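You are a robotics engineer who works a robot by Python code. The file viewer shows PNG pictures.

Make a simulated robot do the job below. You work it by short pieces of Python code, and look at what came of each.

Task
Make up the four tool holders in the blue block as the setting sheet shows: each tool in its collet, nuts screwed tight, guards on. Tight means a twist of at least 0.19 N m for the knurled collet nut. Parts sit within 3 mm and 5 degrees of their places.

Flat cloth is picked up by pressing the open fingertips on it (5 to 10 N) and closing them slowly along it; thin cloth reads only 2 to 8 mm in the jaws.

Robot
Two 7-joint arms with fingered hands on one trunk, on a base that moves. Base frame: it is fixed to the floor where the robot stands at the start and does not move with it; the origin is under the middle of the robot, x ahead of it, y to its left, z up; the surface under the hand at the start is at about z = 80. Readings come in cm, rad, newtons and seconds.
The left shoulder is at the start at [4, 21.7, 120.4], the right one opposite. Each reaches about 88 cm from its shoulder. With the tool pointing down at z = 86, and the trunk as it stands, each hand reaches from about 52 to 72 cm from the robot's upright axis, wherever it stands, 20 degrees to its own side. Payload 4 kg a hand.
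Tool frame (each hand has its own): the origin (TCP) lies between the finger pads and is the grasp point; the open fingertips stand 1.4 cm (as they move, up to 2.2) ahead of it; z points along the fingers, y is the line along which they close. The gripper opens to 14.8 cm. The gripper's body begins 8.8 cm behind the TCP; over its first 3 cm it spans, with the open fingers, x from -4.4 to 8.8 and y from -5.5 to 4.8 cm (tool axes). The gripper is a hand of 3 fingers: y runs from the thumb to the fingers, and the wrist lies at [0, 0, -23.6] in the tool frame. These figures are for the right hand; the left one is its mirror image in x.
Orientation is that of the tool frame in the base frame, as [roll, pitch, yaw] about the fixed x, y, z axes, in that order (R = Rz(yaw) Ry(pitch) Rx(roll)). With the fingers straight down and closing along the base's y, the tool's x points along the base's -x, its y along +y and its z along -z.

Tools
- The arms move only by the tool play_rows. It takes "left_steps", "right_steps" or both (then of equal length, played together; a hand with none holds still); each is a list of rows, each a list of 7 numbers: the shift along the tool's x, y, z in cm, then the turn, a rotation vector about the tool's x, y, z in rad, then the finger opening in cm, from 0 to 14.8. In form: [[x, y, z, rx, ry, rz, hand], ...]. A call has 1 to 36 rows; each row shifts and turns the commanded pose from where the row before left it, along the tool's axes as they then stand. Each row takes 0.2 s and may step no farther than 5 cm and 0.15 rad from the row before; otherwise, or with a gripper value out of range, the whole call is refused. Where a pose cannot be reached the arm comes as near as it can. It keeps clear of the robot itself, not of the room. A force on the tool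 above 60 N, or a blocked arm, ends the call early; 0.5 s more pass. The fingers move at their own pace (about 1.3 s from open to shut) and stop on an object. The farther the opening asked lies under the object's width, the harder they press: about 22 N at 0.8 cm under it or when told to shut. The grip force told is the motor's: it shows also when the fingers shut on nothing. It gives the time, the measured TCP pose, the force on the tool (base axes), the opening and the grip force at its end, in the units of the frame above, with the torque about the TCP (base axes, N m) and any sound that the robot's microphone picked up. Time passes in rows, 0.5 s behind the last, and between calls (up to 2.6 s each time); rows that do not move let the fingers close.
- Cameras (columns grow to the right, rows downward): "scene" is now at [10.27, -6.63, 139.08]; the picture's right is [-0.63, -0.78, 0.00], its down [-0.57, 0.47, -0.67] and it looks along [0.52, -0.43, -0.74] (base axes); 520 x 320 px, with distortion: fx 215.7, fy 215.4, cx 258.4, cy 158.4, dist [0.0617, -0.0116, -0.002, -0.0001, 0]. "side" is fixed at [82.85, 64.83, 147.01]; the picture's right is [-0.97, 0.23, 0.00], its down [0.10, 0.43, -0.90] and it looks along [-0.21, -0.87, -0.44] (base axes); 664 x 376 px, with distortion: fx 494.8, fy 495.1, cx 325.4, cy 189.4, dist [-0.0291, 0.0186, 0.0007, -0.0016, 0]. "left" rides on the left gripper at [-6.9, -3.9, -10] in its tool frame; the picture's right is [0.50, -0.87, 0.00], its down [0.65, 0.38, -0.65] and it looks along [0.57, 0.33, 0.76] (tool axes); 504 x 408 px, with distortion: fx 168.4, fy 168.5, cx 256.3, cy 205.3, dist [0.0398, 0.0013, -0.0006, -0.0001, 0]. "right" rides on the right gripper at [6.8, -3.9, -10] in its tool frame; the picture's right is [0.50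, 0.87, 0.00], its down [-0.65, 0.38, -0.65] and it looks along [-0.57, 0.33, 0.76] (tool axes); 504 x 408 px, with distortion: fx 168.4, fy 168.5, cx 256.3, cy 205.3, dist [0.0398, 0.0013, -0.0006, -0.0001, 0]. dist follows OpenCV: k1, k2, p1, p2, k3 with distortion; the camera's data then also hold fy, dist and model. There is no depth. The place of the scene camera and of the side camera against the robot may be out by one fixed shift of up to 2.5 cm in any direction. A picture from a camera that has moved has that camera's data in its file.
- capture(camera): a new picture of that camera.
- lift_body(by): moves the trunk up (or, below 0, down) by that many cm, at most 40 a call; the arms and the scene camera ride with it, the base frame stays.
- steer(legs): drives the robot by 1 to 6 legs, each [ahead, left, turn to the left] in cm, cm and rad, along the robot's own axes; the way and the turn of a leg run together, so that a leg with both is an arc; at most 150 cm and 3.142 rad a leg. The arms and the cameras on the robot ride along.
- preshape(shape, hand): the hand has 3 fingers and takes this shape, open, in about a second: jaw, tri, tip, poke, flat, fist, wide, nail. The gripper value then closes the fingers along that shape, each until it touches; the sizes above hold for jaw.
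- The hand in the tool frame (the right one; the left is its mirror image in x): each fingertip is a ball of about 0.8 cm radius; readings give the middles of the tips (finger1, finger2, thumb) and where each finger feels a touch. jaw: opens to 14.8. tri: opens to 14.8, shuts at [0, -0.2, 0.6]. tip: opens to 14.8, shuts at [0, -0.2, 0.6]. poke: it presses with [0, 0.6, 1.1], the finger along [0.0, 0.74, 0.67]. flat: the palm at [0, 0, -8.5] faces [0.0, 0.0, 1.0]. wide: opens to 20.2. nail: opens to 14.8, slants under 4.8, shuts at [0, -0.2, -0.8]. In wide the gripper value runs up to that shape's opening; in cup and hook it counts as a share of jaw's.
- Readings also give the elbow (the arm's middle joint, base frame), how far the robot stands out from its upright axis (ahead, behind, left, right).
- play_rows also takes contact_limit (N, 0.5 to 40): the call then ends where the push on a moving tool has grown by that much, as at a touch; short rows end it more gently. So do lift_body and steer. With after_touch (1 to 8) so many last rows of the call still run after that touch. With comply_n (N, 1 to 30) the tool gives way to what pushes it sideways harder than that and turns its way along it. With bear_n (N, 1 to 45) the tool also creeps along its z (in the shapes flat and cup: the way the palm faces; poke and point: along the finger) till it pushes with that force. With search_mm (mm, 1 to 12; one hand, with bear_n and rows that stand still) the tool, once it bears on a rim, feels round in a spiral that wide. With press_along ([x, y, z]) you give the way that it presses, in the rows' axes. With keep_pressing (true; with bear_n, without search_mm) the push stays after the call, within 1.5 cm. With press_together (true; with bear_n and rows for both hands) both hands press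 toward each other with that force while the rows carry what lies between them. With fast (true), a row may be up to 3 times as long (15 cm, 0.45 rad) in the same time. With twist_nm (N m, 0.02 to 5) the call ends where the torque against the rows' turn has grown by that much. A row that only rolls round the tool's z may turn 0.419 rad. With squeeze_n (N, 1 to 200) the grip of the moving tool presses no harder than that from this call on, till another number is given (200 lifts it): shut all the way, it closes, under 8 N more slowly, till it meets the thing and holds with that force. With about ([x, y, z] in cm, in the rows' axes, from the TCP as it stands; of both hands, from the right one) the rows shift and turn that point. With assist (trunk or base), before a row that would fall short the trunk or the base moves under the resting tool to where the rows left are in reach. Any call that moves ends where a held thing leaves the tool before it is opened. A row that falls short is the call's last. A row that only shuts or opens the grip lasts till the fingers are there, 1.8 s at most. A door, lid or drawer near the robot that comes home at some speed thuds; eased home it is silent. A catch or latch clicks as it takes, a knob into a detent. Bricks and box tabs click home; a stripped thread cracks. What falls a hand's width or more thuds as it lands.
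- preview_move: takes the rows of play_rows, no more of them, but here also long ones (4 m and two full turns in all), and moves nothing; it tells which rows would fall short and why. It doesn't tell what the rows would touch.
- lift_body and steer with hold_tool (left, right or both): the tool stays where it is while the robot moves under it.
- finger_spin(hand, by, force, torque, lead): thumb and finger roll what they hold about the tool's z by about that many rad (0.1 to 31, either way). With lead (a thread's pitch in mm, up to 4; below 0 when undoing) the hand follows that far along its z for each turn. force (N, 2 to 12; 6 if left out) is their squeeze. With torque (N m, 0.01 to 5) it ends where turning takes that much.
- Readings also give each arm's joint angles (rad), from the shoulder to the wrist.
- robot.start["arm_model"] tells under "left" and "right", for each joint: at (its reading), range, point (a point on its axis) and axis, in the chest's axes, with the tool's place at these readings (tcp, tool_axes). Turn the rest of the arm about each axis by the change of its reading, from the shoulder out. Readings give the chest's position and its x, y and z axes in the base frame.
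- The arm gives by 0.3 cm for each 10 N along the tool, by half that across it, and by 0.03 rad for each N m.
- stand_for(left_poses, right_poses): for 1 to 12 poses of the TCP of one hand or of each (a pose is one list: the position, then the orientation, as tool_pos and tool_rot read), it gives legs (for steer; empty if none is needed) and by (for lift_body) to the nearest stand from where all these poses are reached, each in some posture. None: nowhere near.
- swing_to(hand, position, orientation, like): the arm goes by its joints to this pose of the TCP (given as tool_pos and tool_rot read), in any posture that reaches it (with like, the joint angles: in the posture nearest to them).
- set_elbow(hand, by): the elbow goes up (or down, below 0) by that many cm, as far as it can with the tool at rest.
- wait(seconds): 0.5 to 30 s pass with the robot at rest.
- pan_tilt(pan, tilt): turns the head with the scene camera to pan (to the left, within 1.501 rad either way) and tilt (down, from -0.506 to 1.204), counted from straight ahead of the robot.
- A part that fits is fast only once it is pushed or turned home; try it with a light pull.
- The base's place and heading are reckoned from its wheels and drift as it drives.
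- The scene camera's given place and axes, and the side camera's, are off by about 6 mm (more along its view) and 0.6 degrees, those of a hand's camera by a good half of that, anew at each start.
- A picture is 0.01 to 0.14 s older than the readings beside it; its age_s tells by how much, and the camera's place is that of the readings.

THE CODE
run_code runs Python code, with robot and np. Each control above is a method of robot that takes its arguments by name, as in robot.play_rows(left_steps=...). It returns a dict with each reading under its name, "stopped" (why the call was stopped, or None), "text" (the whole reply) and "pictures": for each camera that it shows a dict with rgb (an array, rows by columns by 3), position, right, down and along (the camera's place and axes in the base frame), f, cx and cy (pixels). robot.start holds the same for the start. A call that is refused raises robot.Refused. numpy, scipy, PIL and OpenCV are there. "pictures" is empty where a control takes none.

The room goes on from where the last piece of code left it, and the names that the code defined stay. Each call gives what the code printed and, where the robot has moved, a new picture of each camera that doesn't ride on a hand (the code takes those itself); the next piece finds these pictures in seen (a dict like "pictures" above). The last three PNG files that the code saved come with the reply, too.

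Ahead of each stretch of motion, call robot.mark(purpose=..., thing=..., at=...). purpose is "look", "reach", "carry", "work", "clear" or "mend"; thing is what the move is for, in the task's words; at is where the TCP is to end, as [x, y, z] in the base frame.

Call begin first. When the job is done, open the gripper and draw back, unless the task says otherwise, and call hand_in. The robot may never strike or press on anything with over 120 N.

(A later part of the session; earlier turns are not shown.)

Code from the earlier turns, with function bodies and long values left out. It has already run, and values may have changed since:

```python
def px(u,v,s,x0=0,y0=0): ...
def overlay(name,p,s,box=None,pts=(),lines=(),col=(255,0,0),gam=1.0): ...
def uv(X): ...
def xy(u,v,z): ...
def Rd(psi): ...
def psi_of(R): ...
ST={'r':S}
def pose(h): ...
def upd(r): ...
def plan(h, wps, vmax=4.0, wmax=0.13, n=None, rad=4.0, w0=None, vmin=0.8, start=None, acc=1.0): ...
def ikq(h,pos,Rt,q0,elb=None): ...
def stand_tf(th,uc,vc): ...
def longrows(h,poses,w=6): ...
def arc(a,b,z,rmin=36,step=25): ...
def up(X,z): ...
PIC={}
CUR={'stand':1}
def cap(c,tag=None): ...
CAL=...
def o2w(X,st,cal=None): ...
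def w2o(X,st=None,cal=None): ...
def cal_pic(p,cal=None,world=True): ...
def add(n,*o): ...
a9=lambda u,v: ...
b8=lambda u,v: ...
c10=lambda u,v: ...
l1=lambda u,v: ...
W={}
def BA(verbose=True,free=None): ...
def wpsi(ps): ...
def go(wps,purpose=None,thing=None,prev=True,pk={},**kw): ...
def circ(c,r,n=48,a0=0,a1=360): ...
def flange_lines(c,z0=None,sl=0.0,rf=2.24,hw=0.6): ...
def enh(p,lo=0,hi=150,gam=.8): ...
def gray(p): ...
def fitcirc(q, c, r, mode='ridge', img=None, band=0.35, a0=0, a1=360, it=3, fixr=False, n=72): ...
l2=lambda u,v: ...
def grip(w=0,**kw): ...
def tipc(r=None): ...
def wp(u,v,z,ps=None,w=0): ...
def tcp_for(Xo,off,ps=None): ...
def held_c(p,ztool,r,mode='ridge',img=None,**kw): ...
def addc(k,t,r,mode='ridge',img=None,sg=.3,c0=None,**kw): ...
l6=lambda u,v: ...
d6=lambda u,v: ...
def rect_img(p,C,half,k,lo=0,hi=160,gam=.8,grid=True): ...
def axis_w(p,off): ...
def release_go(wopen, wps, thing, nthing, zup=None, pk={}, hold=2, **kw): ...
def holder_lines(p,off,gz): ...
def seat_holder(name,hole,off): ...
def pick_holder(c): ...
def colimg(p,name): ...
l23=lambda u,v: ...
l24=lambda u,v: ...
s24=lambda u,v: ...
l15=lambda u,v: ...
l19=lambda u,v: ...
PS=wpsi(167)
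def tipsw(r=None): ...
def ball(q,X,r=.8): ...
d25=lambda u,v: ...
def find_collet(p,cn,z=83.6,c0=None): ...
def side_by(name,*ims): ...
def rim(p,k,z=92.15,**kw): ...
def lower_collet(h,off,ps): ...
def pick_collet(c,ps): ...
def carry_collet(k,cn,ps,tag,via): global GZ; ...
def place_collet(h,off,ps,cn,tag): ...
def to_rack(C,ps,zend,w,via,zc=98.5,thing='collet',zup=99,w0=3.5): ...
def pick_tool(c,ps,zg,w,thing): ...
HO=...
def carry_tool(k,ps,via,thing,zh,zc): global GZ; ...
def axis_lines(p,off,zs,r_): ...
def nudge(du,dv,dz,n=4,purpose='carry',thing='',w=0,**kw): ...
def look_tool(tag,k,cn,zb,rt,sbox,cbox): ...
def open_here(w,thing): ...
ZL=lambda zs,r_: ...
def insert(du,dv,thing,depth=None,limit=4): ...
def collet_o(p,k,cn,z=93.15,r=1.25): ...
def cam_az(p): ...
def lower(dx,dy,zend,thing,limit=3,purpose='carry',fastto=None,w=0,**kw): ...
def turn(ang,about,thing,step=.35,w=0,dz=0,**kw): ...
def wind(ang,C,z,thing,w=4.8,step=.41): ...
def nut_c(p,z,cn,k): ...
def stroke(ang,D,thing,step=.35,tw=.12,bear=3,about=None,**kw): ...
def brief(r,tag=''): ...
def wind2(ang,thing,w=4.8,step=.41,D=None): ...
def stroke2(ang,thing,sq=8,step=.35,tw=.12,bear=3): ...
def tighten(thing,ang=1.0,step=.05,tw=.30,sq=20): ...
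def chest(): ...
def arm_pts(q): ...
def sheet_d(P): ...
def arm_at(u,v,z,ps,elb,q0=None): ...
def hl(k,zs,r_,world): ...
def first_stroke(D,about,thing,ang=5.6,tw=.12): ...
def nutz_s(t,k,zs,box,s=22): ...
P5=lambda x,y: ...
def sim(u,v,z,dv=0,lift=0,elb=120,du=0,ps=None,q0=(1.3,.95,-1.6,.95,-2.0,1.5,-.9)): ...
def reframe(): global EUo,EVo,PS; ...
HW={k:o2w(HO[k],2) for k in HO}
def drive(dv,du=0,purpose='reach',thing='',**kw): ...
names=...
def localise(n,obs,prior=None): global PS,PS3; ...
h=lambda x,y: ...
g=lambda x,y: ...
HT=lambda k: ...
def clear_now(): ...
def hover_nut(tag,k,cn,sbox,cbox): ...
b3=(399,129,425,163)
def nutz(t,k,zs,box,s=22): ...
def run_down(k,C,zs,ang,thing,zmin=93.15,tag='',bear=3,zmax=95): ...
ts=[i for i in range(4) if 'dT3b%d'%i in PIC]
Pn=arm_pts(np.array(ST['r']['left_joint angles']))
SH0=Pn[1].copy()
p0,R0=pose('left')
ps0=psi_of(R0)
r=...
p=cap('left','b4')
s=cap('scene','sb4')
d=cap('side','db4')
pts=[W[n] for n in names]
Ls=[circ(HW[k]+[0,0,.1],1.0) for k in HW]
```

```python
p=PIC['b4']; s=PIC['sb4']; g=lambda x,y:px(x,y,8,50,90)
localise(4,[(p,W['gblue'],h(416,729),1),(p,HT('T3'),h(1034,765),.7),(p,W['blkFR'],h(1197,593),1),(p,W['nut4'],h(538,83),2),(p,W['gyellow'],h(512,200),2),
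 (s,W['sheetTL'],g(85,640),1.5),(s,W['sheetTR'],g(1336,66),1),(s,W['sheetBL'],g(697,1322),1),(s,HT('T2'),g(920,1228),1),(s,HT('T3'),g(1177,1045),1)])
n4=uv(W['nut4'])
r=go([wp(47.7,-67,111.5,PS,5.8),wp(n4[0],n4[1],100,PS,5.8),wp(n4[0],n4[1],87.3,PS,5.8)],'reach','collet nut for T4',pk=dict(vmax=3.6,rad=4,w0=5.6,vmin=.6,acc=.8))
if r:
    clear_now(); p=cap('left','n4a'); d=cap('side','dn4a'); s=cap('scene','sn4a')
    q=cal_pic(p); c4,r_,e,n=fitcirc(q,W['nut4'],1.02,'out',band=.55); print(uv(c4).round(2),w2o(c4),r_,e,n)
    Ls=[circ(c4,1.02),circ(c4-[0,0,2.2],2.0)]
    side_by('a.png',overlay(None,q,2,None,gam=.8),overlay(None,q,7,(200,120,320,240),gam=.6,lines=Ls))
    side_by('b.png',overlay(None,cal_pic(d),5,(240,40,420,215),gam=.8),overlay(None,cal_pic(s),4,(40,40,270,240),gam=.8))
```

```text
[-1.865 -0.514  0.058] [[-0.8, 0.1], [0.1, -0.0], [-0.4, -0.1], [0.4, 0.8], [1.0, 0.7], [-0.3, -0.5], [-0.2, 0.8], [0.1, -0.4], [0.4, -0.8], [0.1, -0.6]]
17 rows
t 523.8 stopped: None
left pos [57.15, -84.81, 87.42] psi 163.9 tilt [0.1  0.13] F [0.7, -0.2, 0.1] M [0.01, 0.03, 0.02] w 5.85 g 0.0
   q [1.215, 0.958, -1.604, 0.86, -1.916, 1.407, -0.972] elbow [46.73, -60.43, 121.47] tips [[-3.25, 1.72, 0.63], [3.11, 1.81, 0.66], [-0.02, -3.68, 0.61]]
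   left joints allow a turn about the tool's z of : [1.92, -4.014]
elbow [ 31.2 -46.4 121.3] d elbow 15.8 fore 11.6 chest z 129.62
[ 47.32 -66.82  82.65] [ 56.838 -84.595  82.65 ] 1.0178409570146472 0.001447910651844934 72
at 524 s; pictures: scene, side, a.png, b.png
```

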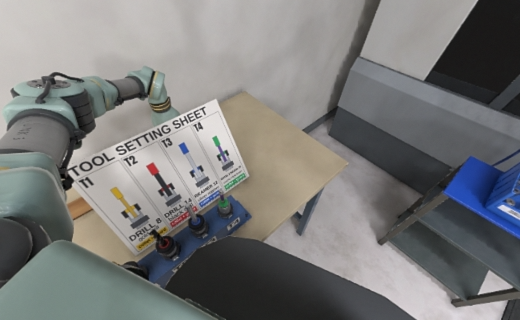

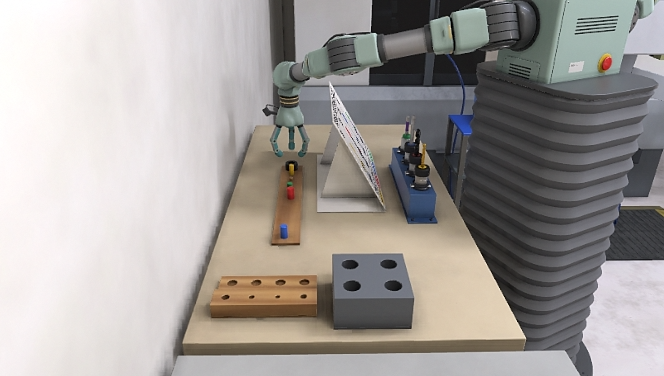

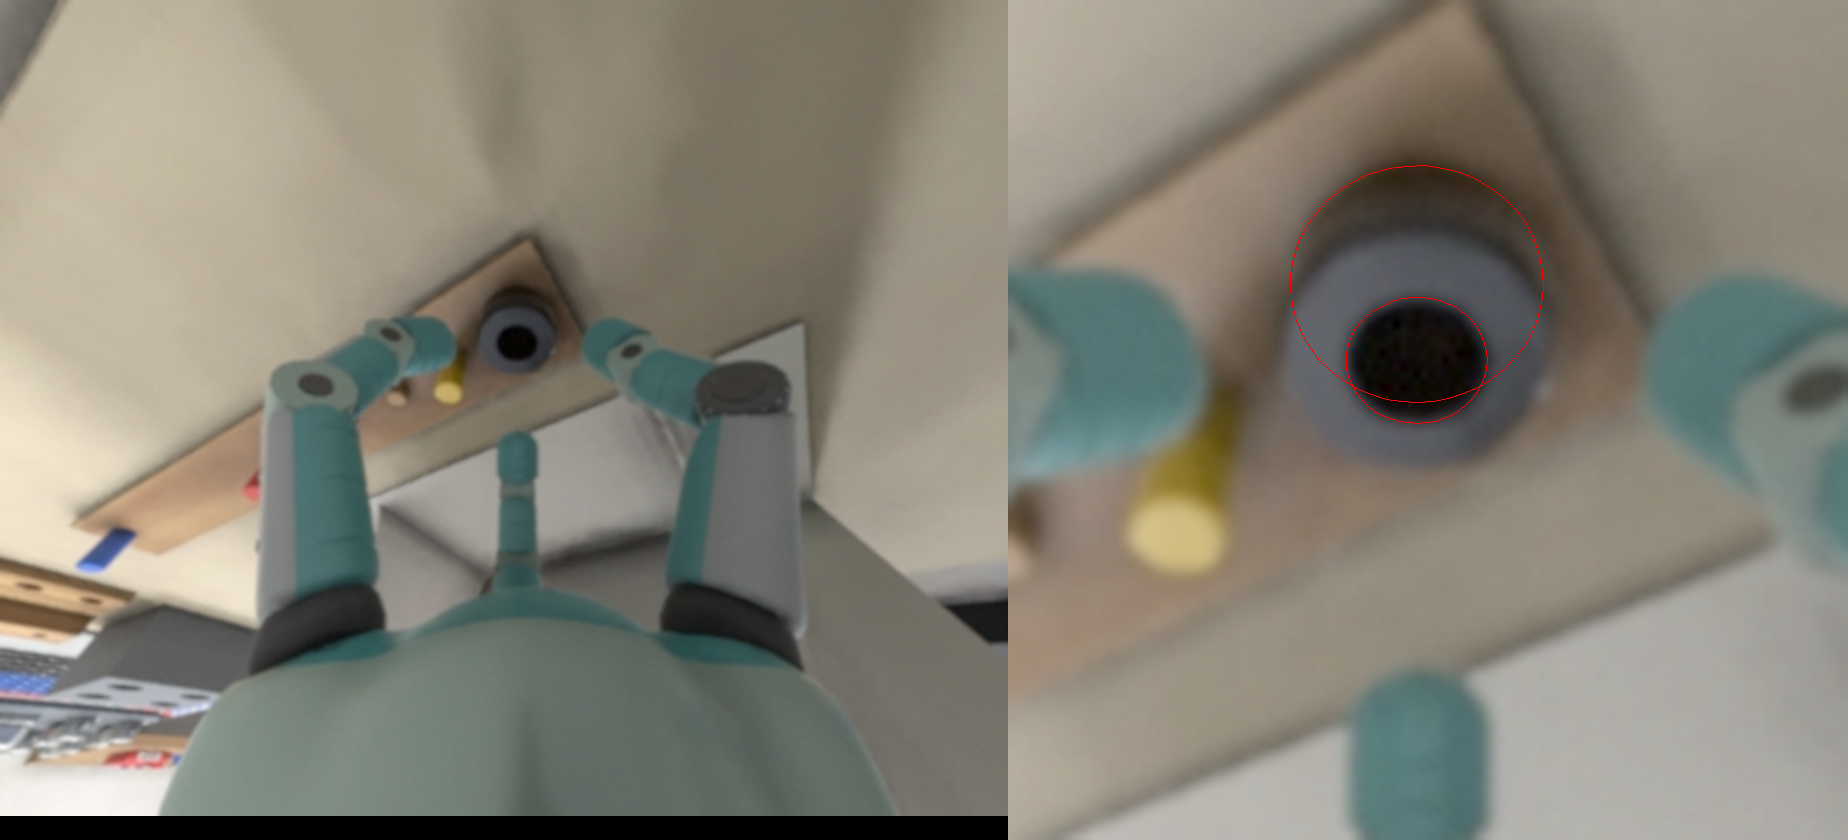

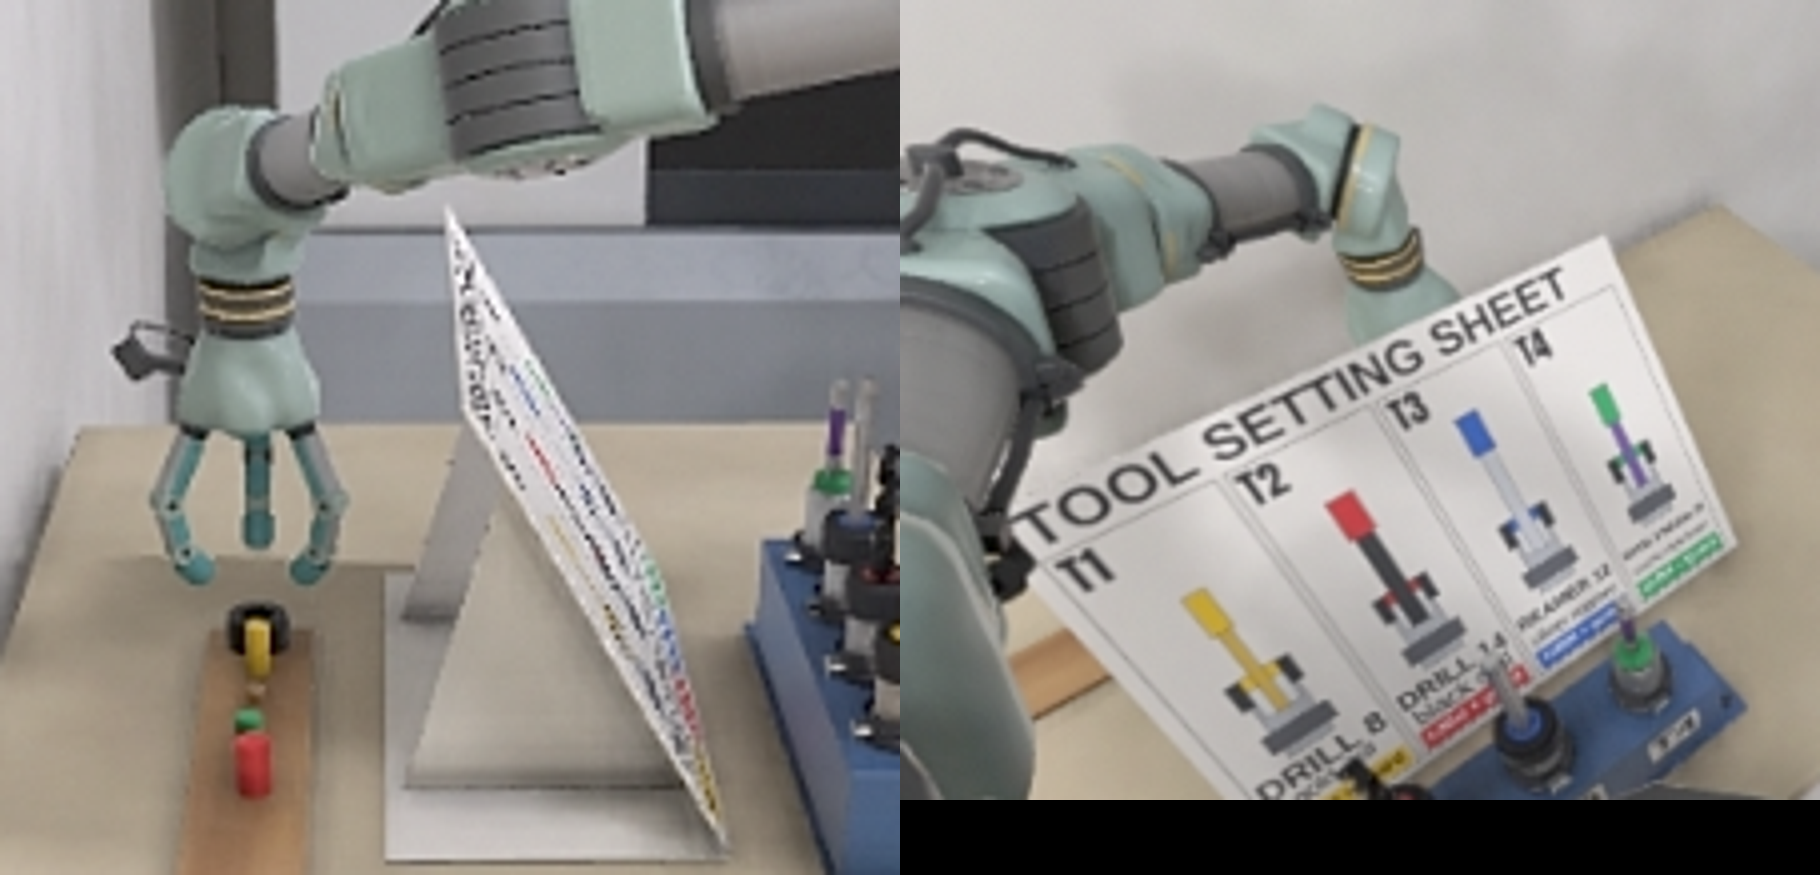

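```python
X=w2o(c4)+[0.05,.05,0]
r=go([(X[0],X[1],85.4,PS,5.3),(X[0],X[1],82.5,PS,5.1)],'reach','collet nut for T4',pk=dict(vmax=1.1,vmin=.4,acc=.4,rad=.6,w0=5.8))
clear_now(); pa=cap('left','n4b0')
cc,_,_,_=fitcirc(cal_pic(pa),c4,1.02,'out',band=.5); print('nut',uv(cc).round(2),'tcp',uv(o2w(pose('left')[0],4)).round(2))
if not r['stopped'] and np.linalg.norm(w2o(cc)[:2]-pose('left')[0][:2])<.45:
    r=grip(0,squeeze_n=12); GN=pose('left')[0][2]; print(tipc())
p=cap('left','n4b'); d=cap('side','dn4b')
print(held_c(p,pose('left')[0][2]-82.65,1.02,'out'))
side_by('a.png',overlay(None,cal_pic(p),2),overlay(None,cal_pic(d),6,(250,60,390,200),gam=.7))
```

```text
7 rows
t 526.5 stopped: None
left pos [56.68, -84.43, 82.38] psi 163.2 tilt [0.24 0.2 ] F [0.3, 0.2, 0.0] M [-0.02, -0.01, 0.01] w 5.39 g 0.0
   q [1.108, 0.881, -1.573, 0.723, -1.862, 1.312, -1.019] elbow [45.13, -62.0, 118.05] tips [[-2.84, 1.67, 0.48], [2.95, 1.69, 0.6], [0.05, -3.38, 0.53]]
   left joints allow a turn about the tool's z of : [1.92, -4.014]
elbow [ 29.9 -48.1 118.2] d elbow 13.3 fore 7.8 chest z 129.63
nut [ 47.42 -66.69  82.65] tcp [ 47.13 -66.7   82.38]
t 527.6 stopped: None
left pos [56.69, -84.43, 82.38] psi 163.2 tilt [0.21 0.09] F [0.3, 0.3, -0.3] M [0.0, 0.02, -0.01] w 3.59 g 8.3
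   q [1.108, 0.881, -1.573, 0.723, -1.862, 1.312, -1.018] elbow [45.05, -61.74, 118.4] tips [[-2.38, 1.41, 0.58], [2.1, 1.21, 0.62], [0.07, -2.69, 0.59]]
   left_mean force : [-0.03, -0.09, 0.1]
   left_touch : [[-1.85, 1.25, 0.7], [1.57, 0.83, 0.64], [-0.1, -2.18, 0.64]]
   right_mean force : [0.16, 0.08, 0.04]
   left joints allow a turn about the tool's z of : [1.92, -4.014]
(array([-0.202, -0.07 ]), np.float64(2.633746089799986), np.float64(0.5966666666666667))
(array([-0.29,  0.06, -0.27]), np.float64(1.032), 0.016, 72)
at 528 s; pictures: scene, side, a.png
```

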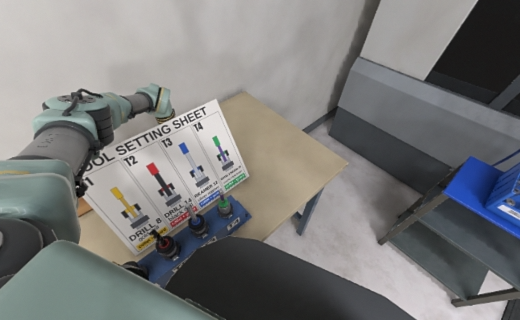

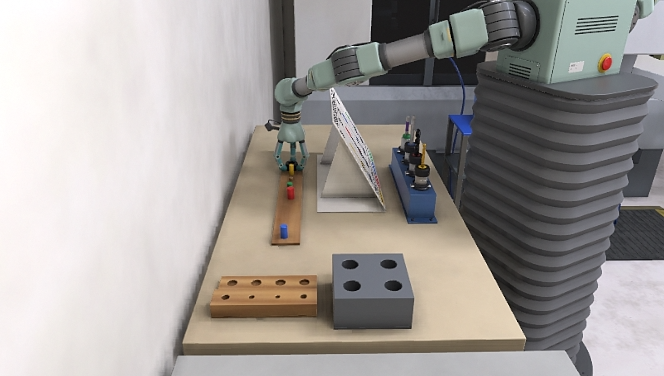

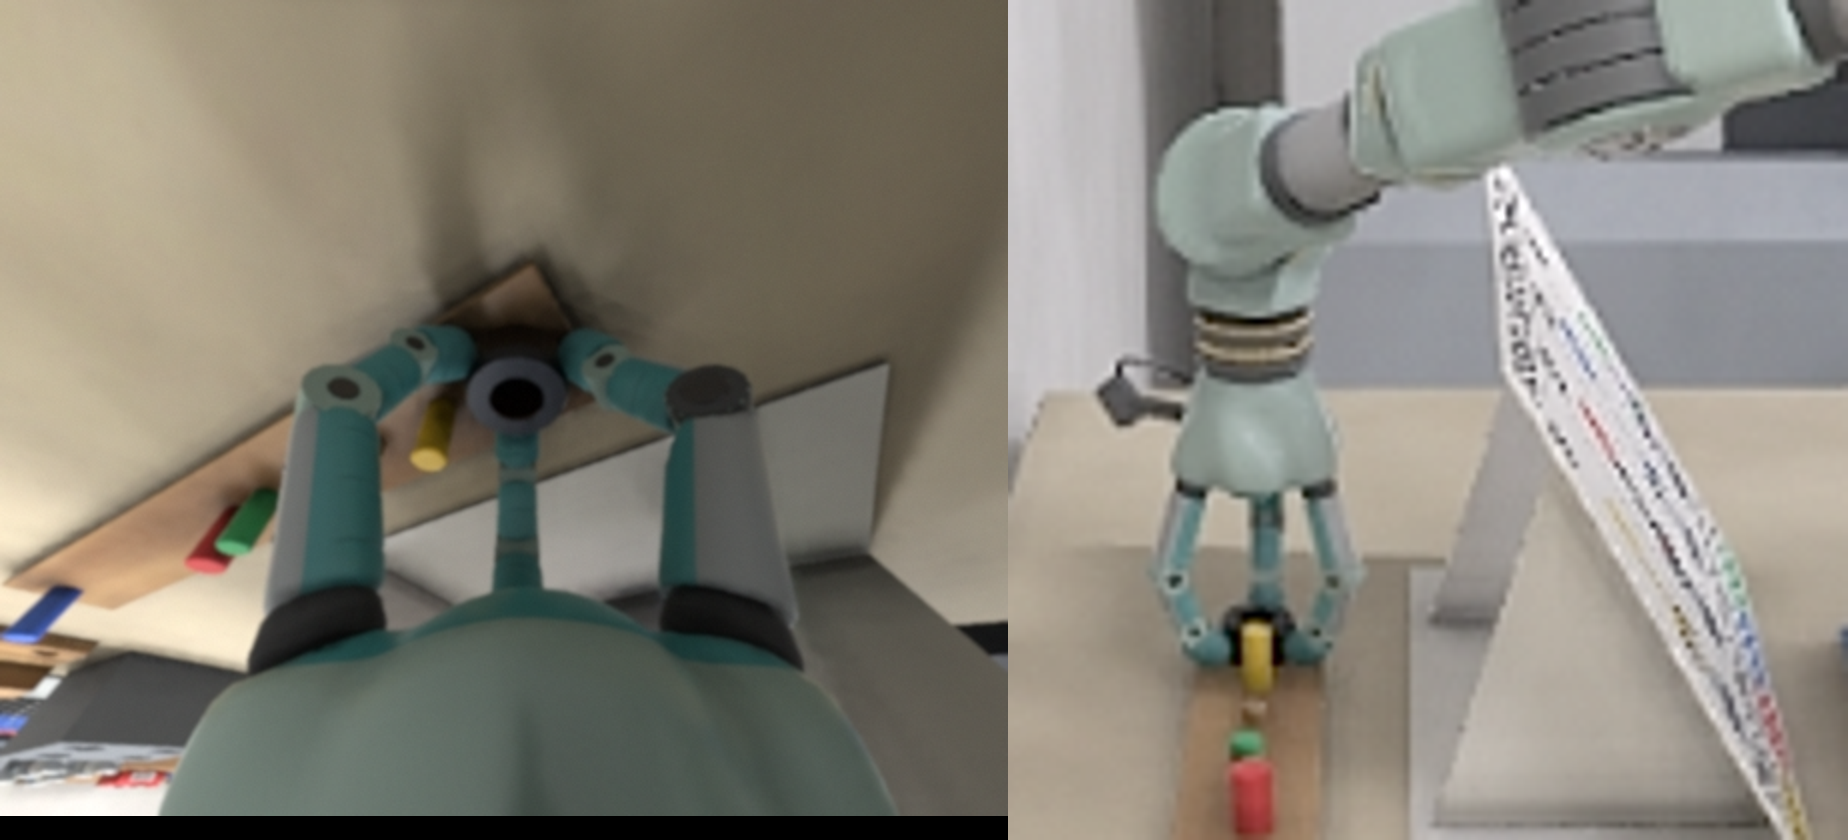

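```python
p0,_=pose('left'); PW=PS+131
HW['T4']=xy(11.03,-64.22,93.15); HO['T4']=w2o(HW['T4'])
T=tcp_for(HO['T4'],(-0.2,0.0),PW)
wps=[(p0[0],p0[1],88.5,PS,0),(p0[0],p0[1],112.5,PS+45,0),wp(27,-65.5,112.5,PS+85,0),(T[0],T[1],108.5,PW-8,0),(T[0],T[1],102.8,PW,0)]
r=go(wps,'carry','collet nut for T4',pk=dict(vmax=3.6,rad=4.0,vmin=.5,acc=.8))
if r: hover_nut('n4c','T4','green',(380,85,435,170),(190,160,260,245))
```

```text
25 rows
t 533.9 stopped: None
left pos [22.59, -72.83, 102.9] psi -65.4 tilt [-0.23  0.27] F [-0.1, -0.1, -1.5] M [-0.02, -0.01, -0.04] w 3.62 g 11.6
   q [1.258, 0.998, -1.319, 2.419, -2.395, 2.075, 2.508] elbow [47.51, -59.95, 123.75] tips [[-2.38, 1.41, 0.58], [2.05, 0.99, 0.54], [0.07, -2.69, 0.59]]
   left_touch : [[-2.04, 1.09, 0.56], [1.49, 0.9, 0.61], [-0.09, -2.14, 0.55]]
   left joints allow a turn about the tool's z of : [5.934, -0.873]
elbow [ 31.8 -45.4 123.8] d elbow 18.1 fore 18.1 chest z 129.87
(array([-0.29 , -0.123]), np.float64(2.5917999343209943), np.float64(0.57)) (array([-0.28,  0.02, -0.27]), np.float64(1.826), 0.012, 72) (array([-0.35, -0.04,  1.93]), np.float64(1.95), 0.001, 72)
collet T4 [ 22.37 -72.11  93.15] HO [ 22.625 -72.208  93.15 ] 1.242 0.021 71
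nut at [ 22.46 -72.53 101.4 ] shift by picture [-0.1   0.43] by HO [0.16 0.32]
at 534 s; pictures: scene, side, a.png, b.png
```

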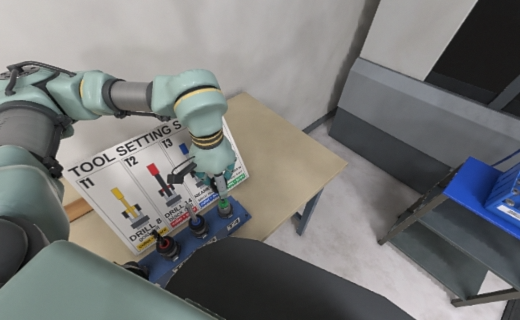

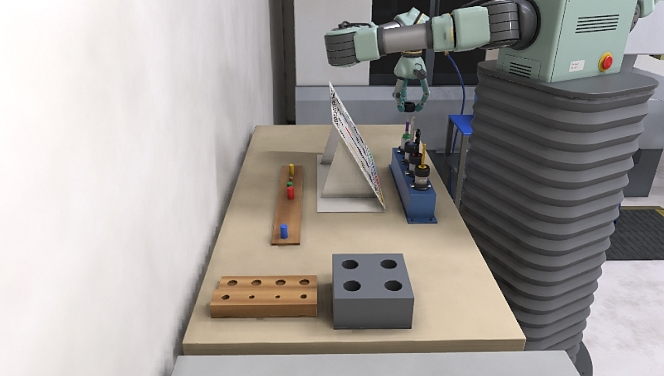

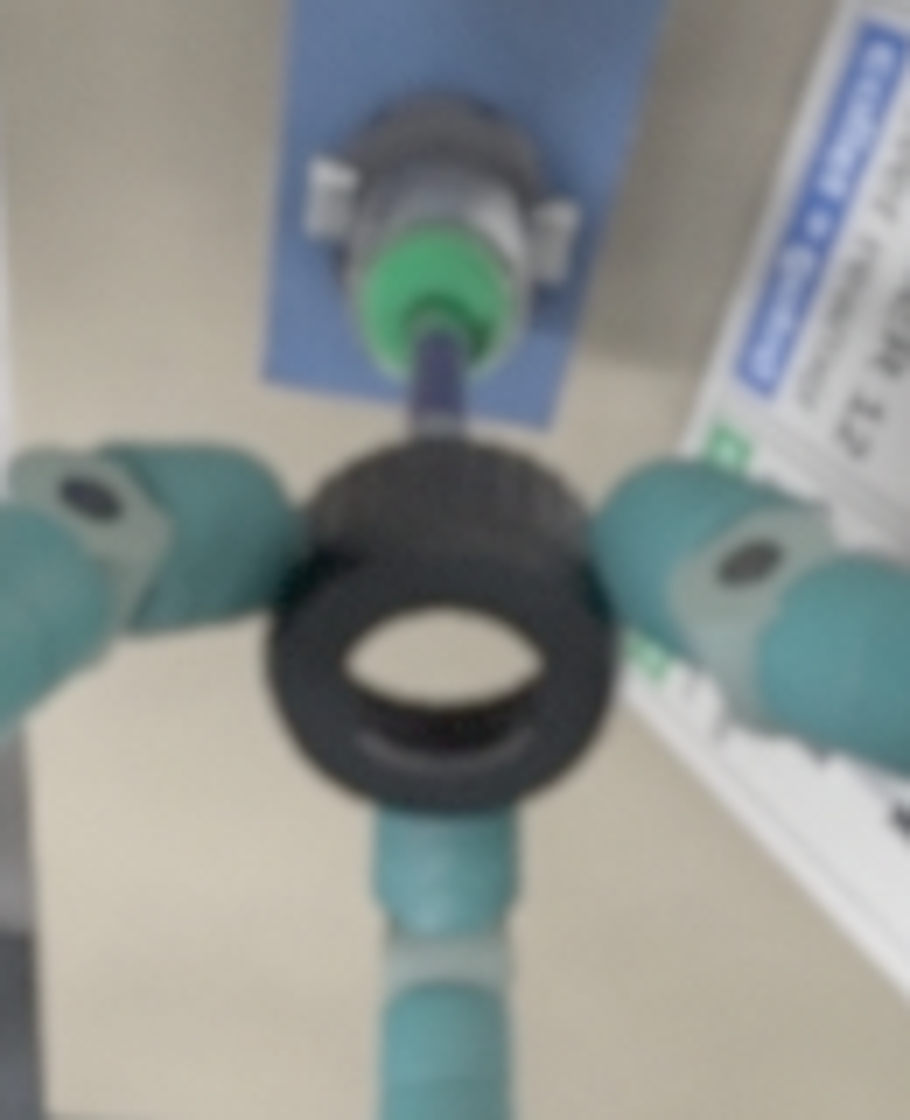

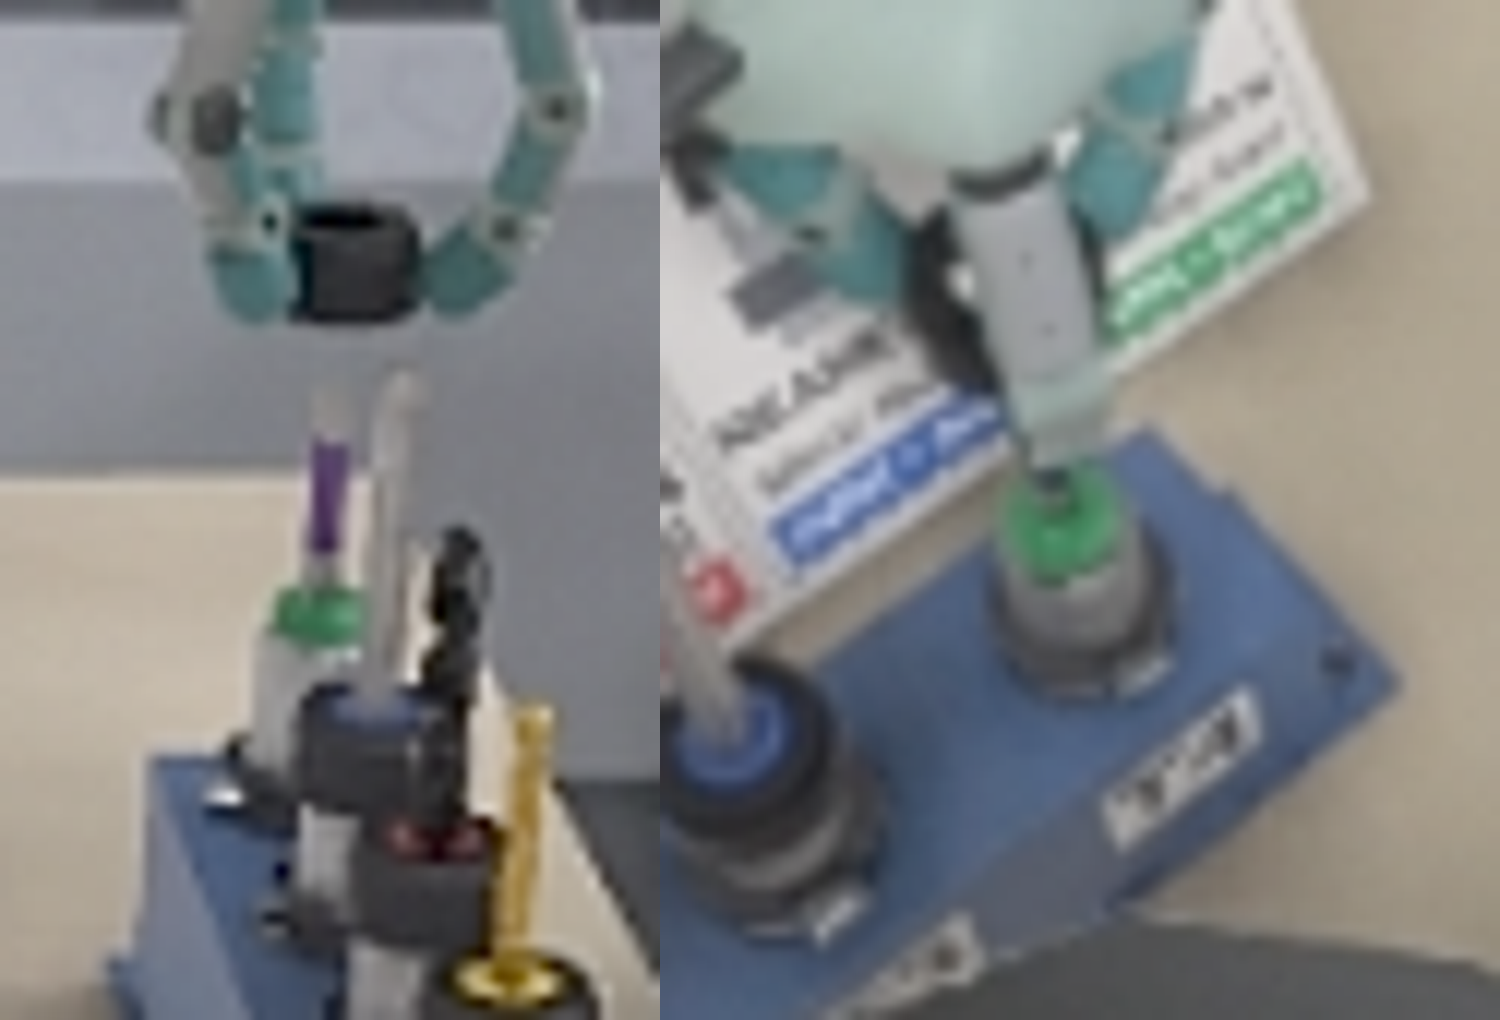

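```python
r=lower(-.04,.32,93.15,'collet nut for T4',fastto=94.3)
print('nut bottom at',pose('left')[0][2]-(GN-80.43),tipc()); clear_now()
p=cap('left','n4d'); d=cap('side','dn4d'); s=cap('scene','sn4d')
side_by('a.png',overlay(None,cal_pic(p),7,(195,110,325,270),gam=.6),overlay(None,cal_pic(PIC['n1d']),7,(195,110,325,270),gam=.6))
side_by('b.png',overlay(None,cal_pic(d),7,(315,25,445,170),gam=.7),overlay(None,cal_pic(s),14,(190,170,255,235),gam=.7))
```

```text
25 rows
t 539.0 stopped: stopped in row 23 (left hand): the force on the tool changed by as much as was asked; the commanded pose now lies on the row's line, as far along as the tool got
left pos [22.79, -72.37, 94.04] psi -65.3 tilt [ 0.11 -0.01] F [-0.5, -1.1, 1.6] M [0.01, 0.03, 0.01] w 3.69 g 11.8
   q [1.037, 0.997, -1.405, 2.358, -2.594, 1.906, 2.541] elbow [46.92, -58.29, 119.04] tips [[-2.38, 1.41, 0.58], [1.98, 1.12, 0.5], [0.07, -2.69, 0.59]]
   left_touch : [[-1.87, 1.16, 0.54], [1.56, 0.93, 0.54], [-0.06, -2.21, 0.55]]
   left joints allow a turn about the tool's z of : [6.109, -0.698]
   stopped in row 23 (left hand) : the force on the tool changed by as much as was asked; the commanded pose now lies on the row's line, as far along as the tool got
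nut bottom at 92.09000000000002 (array([-0.292, -0.125]), np.float64(2.5909150395037748), np.float64(0.5566666666666666))
elbow [ 30.9 -43.8 119. ] d elbow 13.6 fore 13.6 chest z 129.87
at 539 s; pictures: scene, side, a.png, b.png
```

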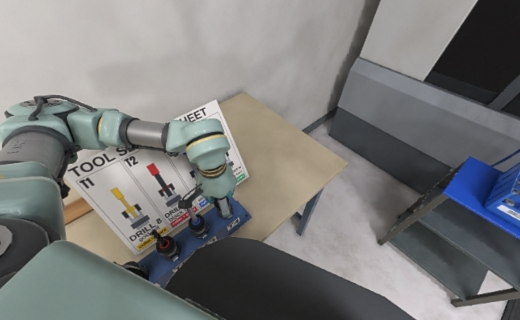

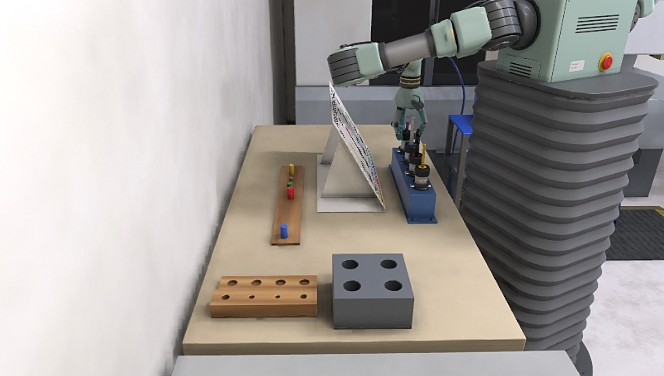

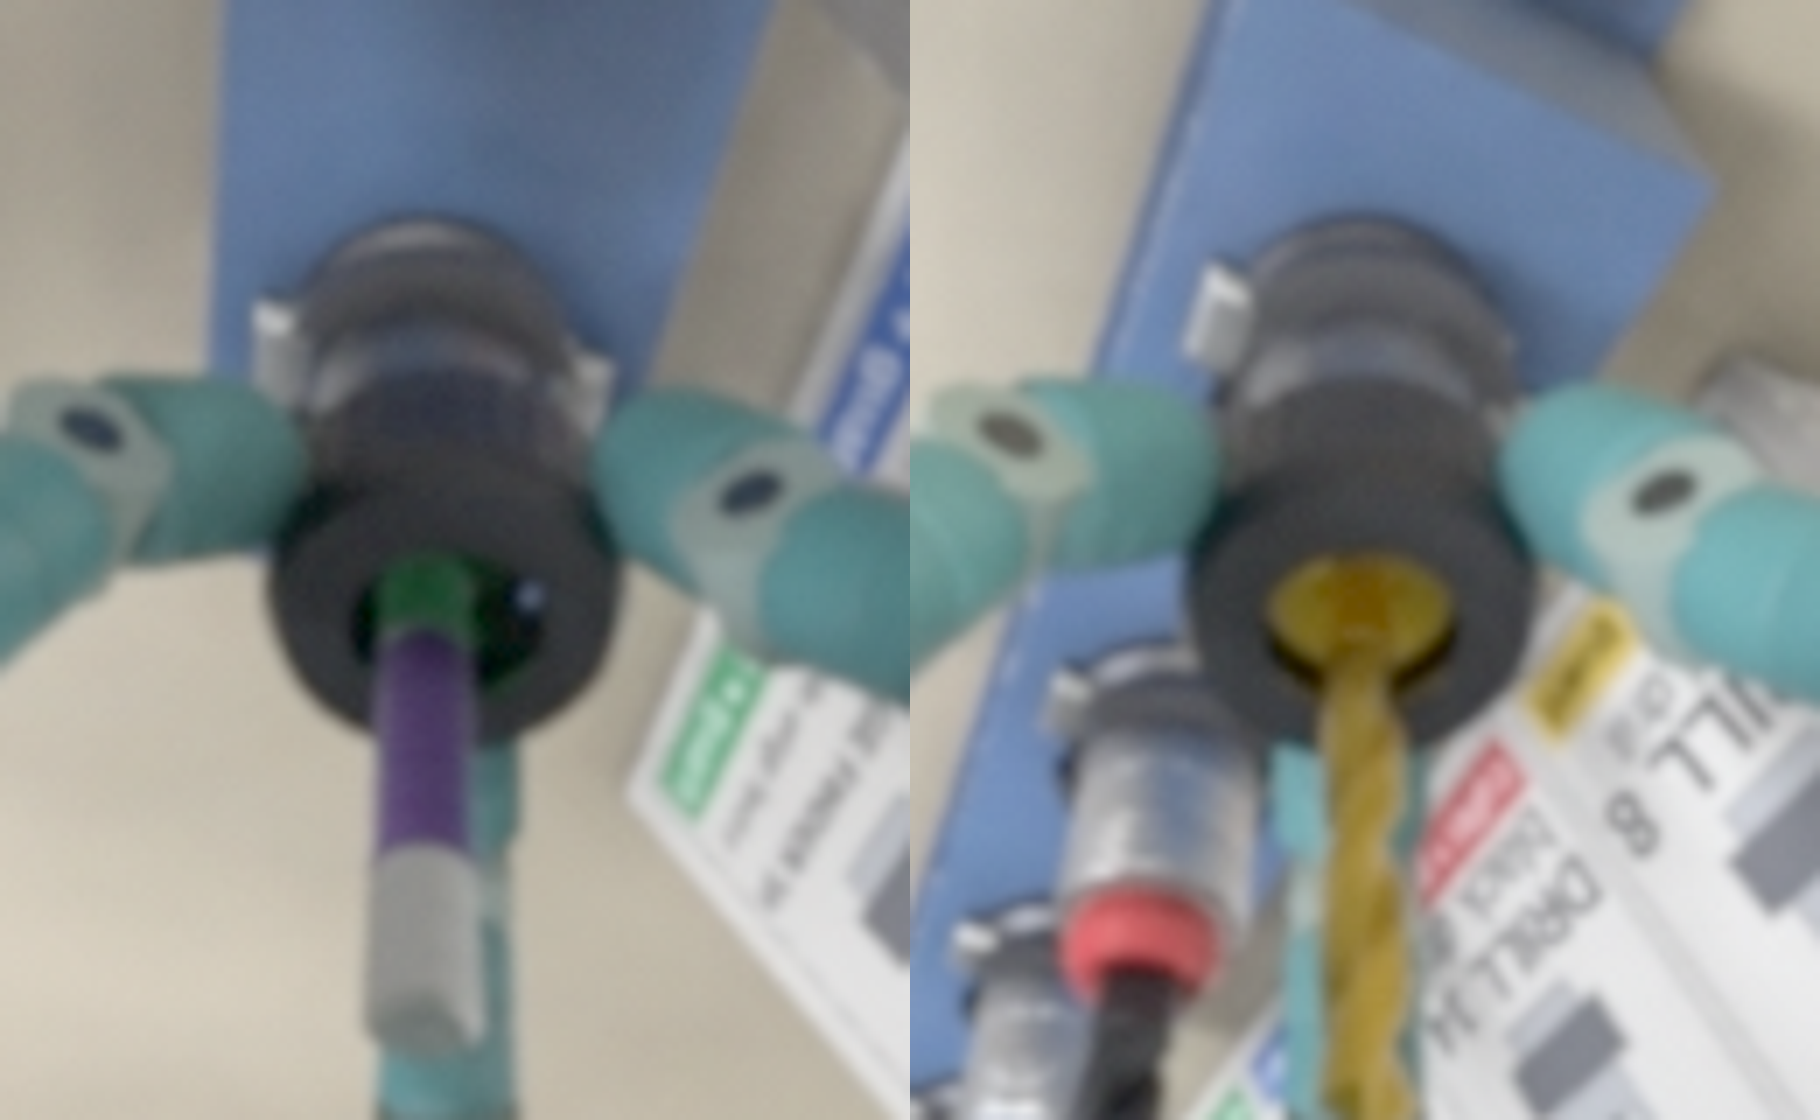

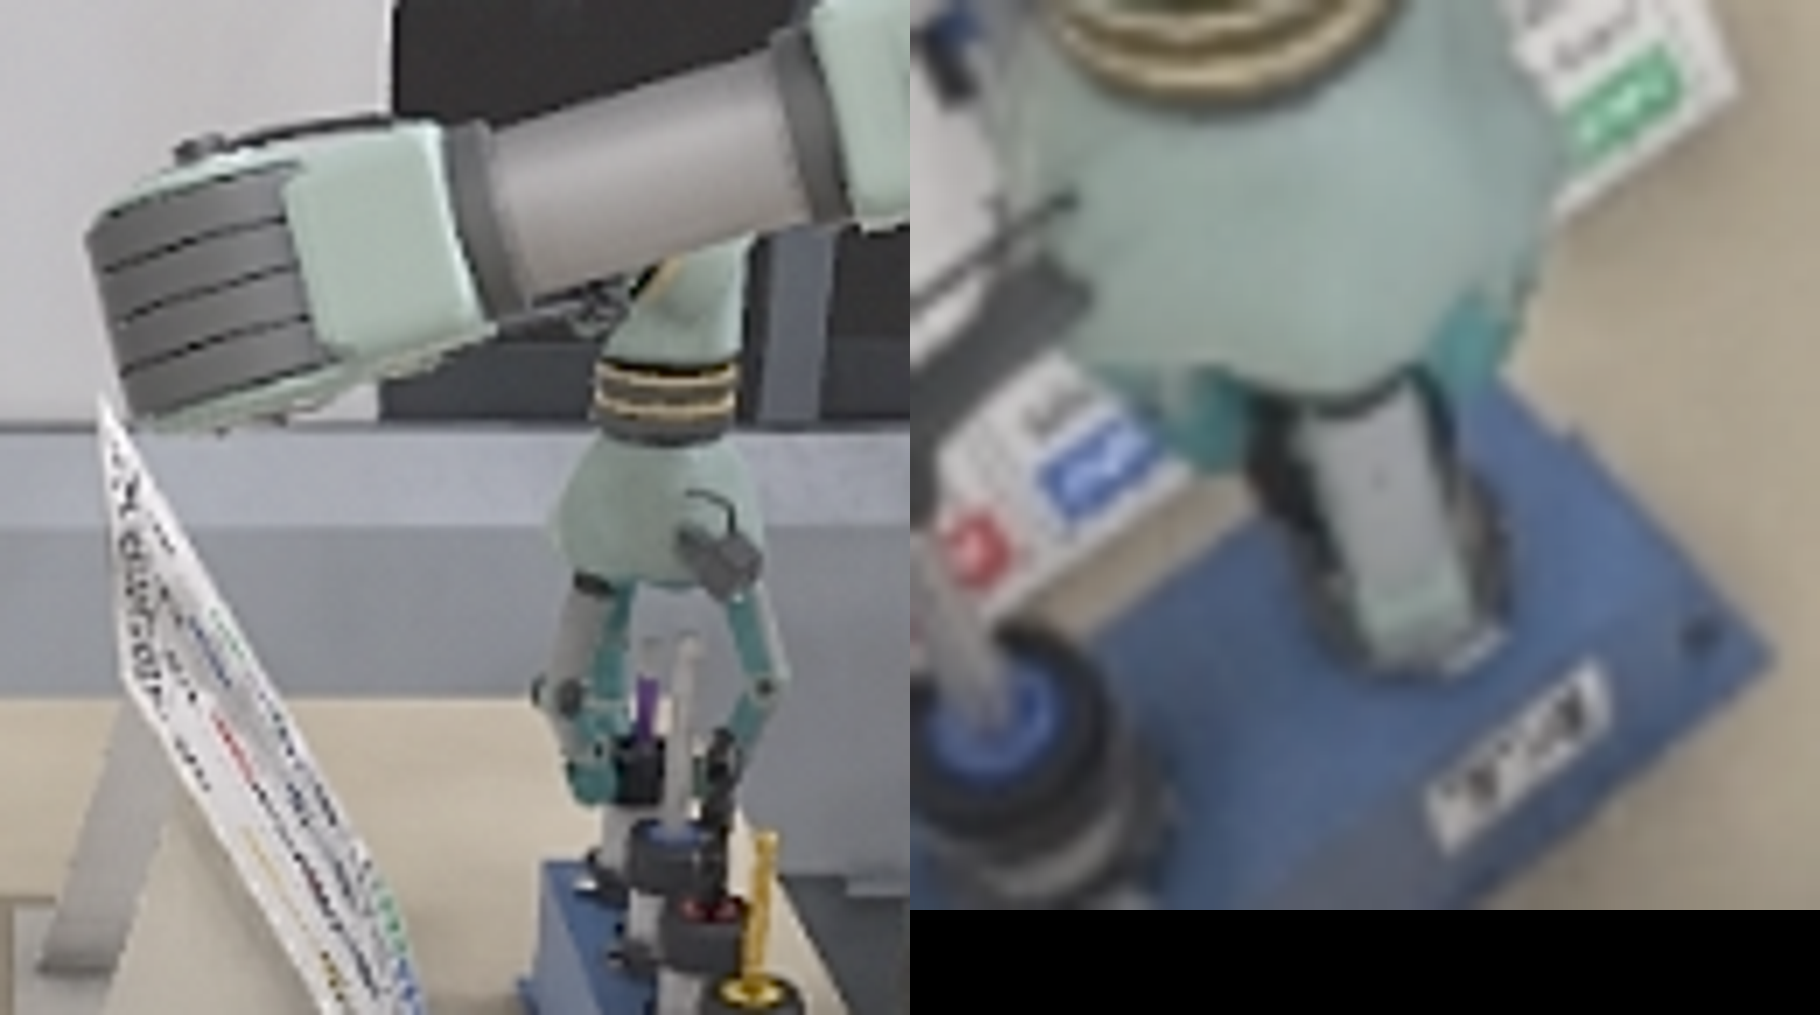

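```python
p0,R0=pose('left'); d_=R0.T@np.array([-.26,-.07,0])/2
robot.mark(purpose='carry',thing='collet nut for T4',at=[float(round(x,2)) for x in p0+[-.26,-.07,-.3]])
r=upd(robot.play_rows(left_steps=[[*map(float,d_),0,0,0,0]]*2+[[0,0,0,0,0,0,0]],bear_n=2.5)); brief(r,'slide')
pa=cap('left','n4d2'); zb=pose('left')[0][2]-(GN-80.43); print('nut bottom',zb)
if zb<91.88:
    r=first_stroke((0,0),(-.24,-.05),'collet nut for T4',ang=5.7); clear_now()
p=cap('left','n4e'); d=cap('side','dn4e')
b4=(394,118,420,152)
side_by('a.png',overlay(None,cal_pic(pa),7,(195,110,325,270),gam=.6),overlay(None,cal_pic(p),7,(195,110,325,270),gam=.6))
side_by('b.png',nutz('dn4d','T4',[91.5],b4),nutz('dn4e','T4',[91.5],b4))
```

```text
slide t 539.8 [ 22.69 -72.27  93.96] psi -65 F [-0.3, 0.4, 1.4] M [0.04, 0.01, 0.01] w 3.69 g 11.6 q7 2.546 elb 119.22 | None {}
nut bottom 92.01
at 540 s; pictures: scene, side, a.png, b.png
```

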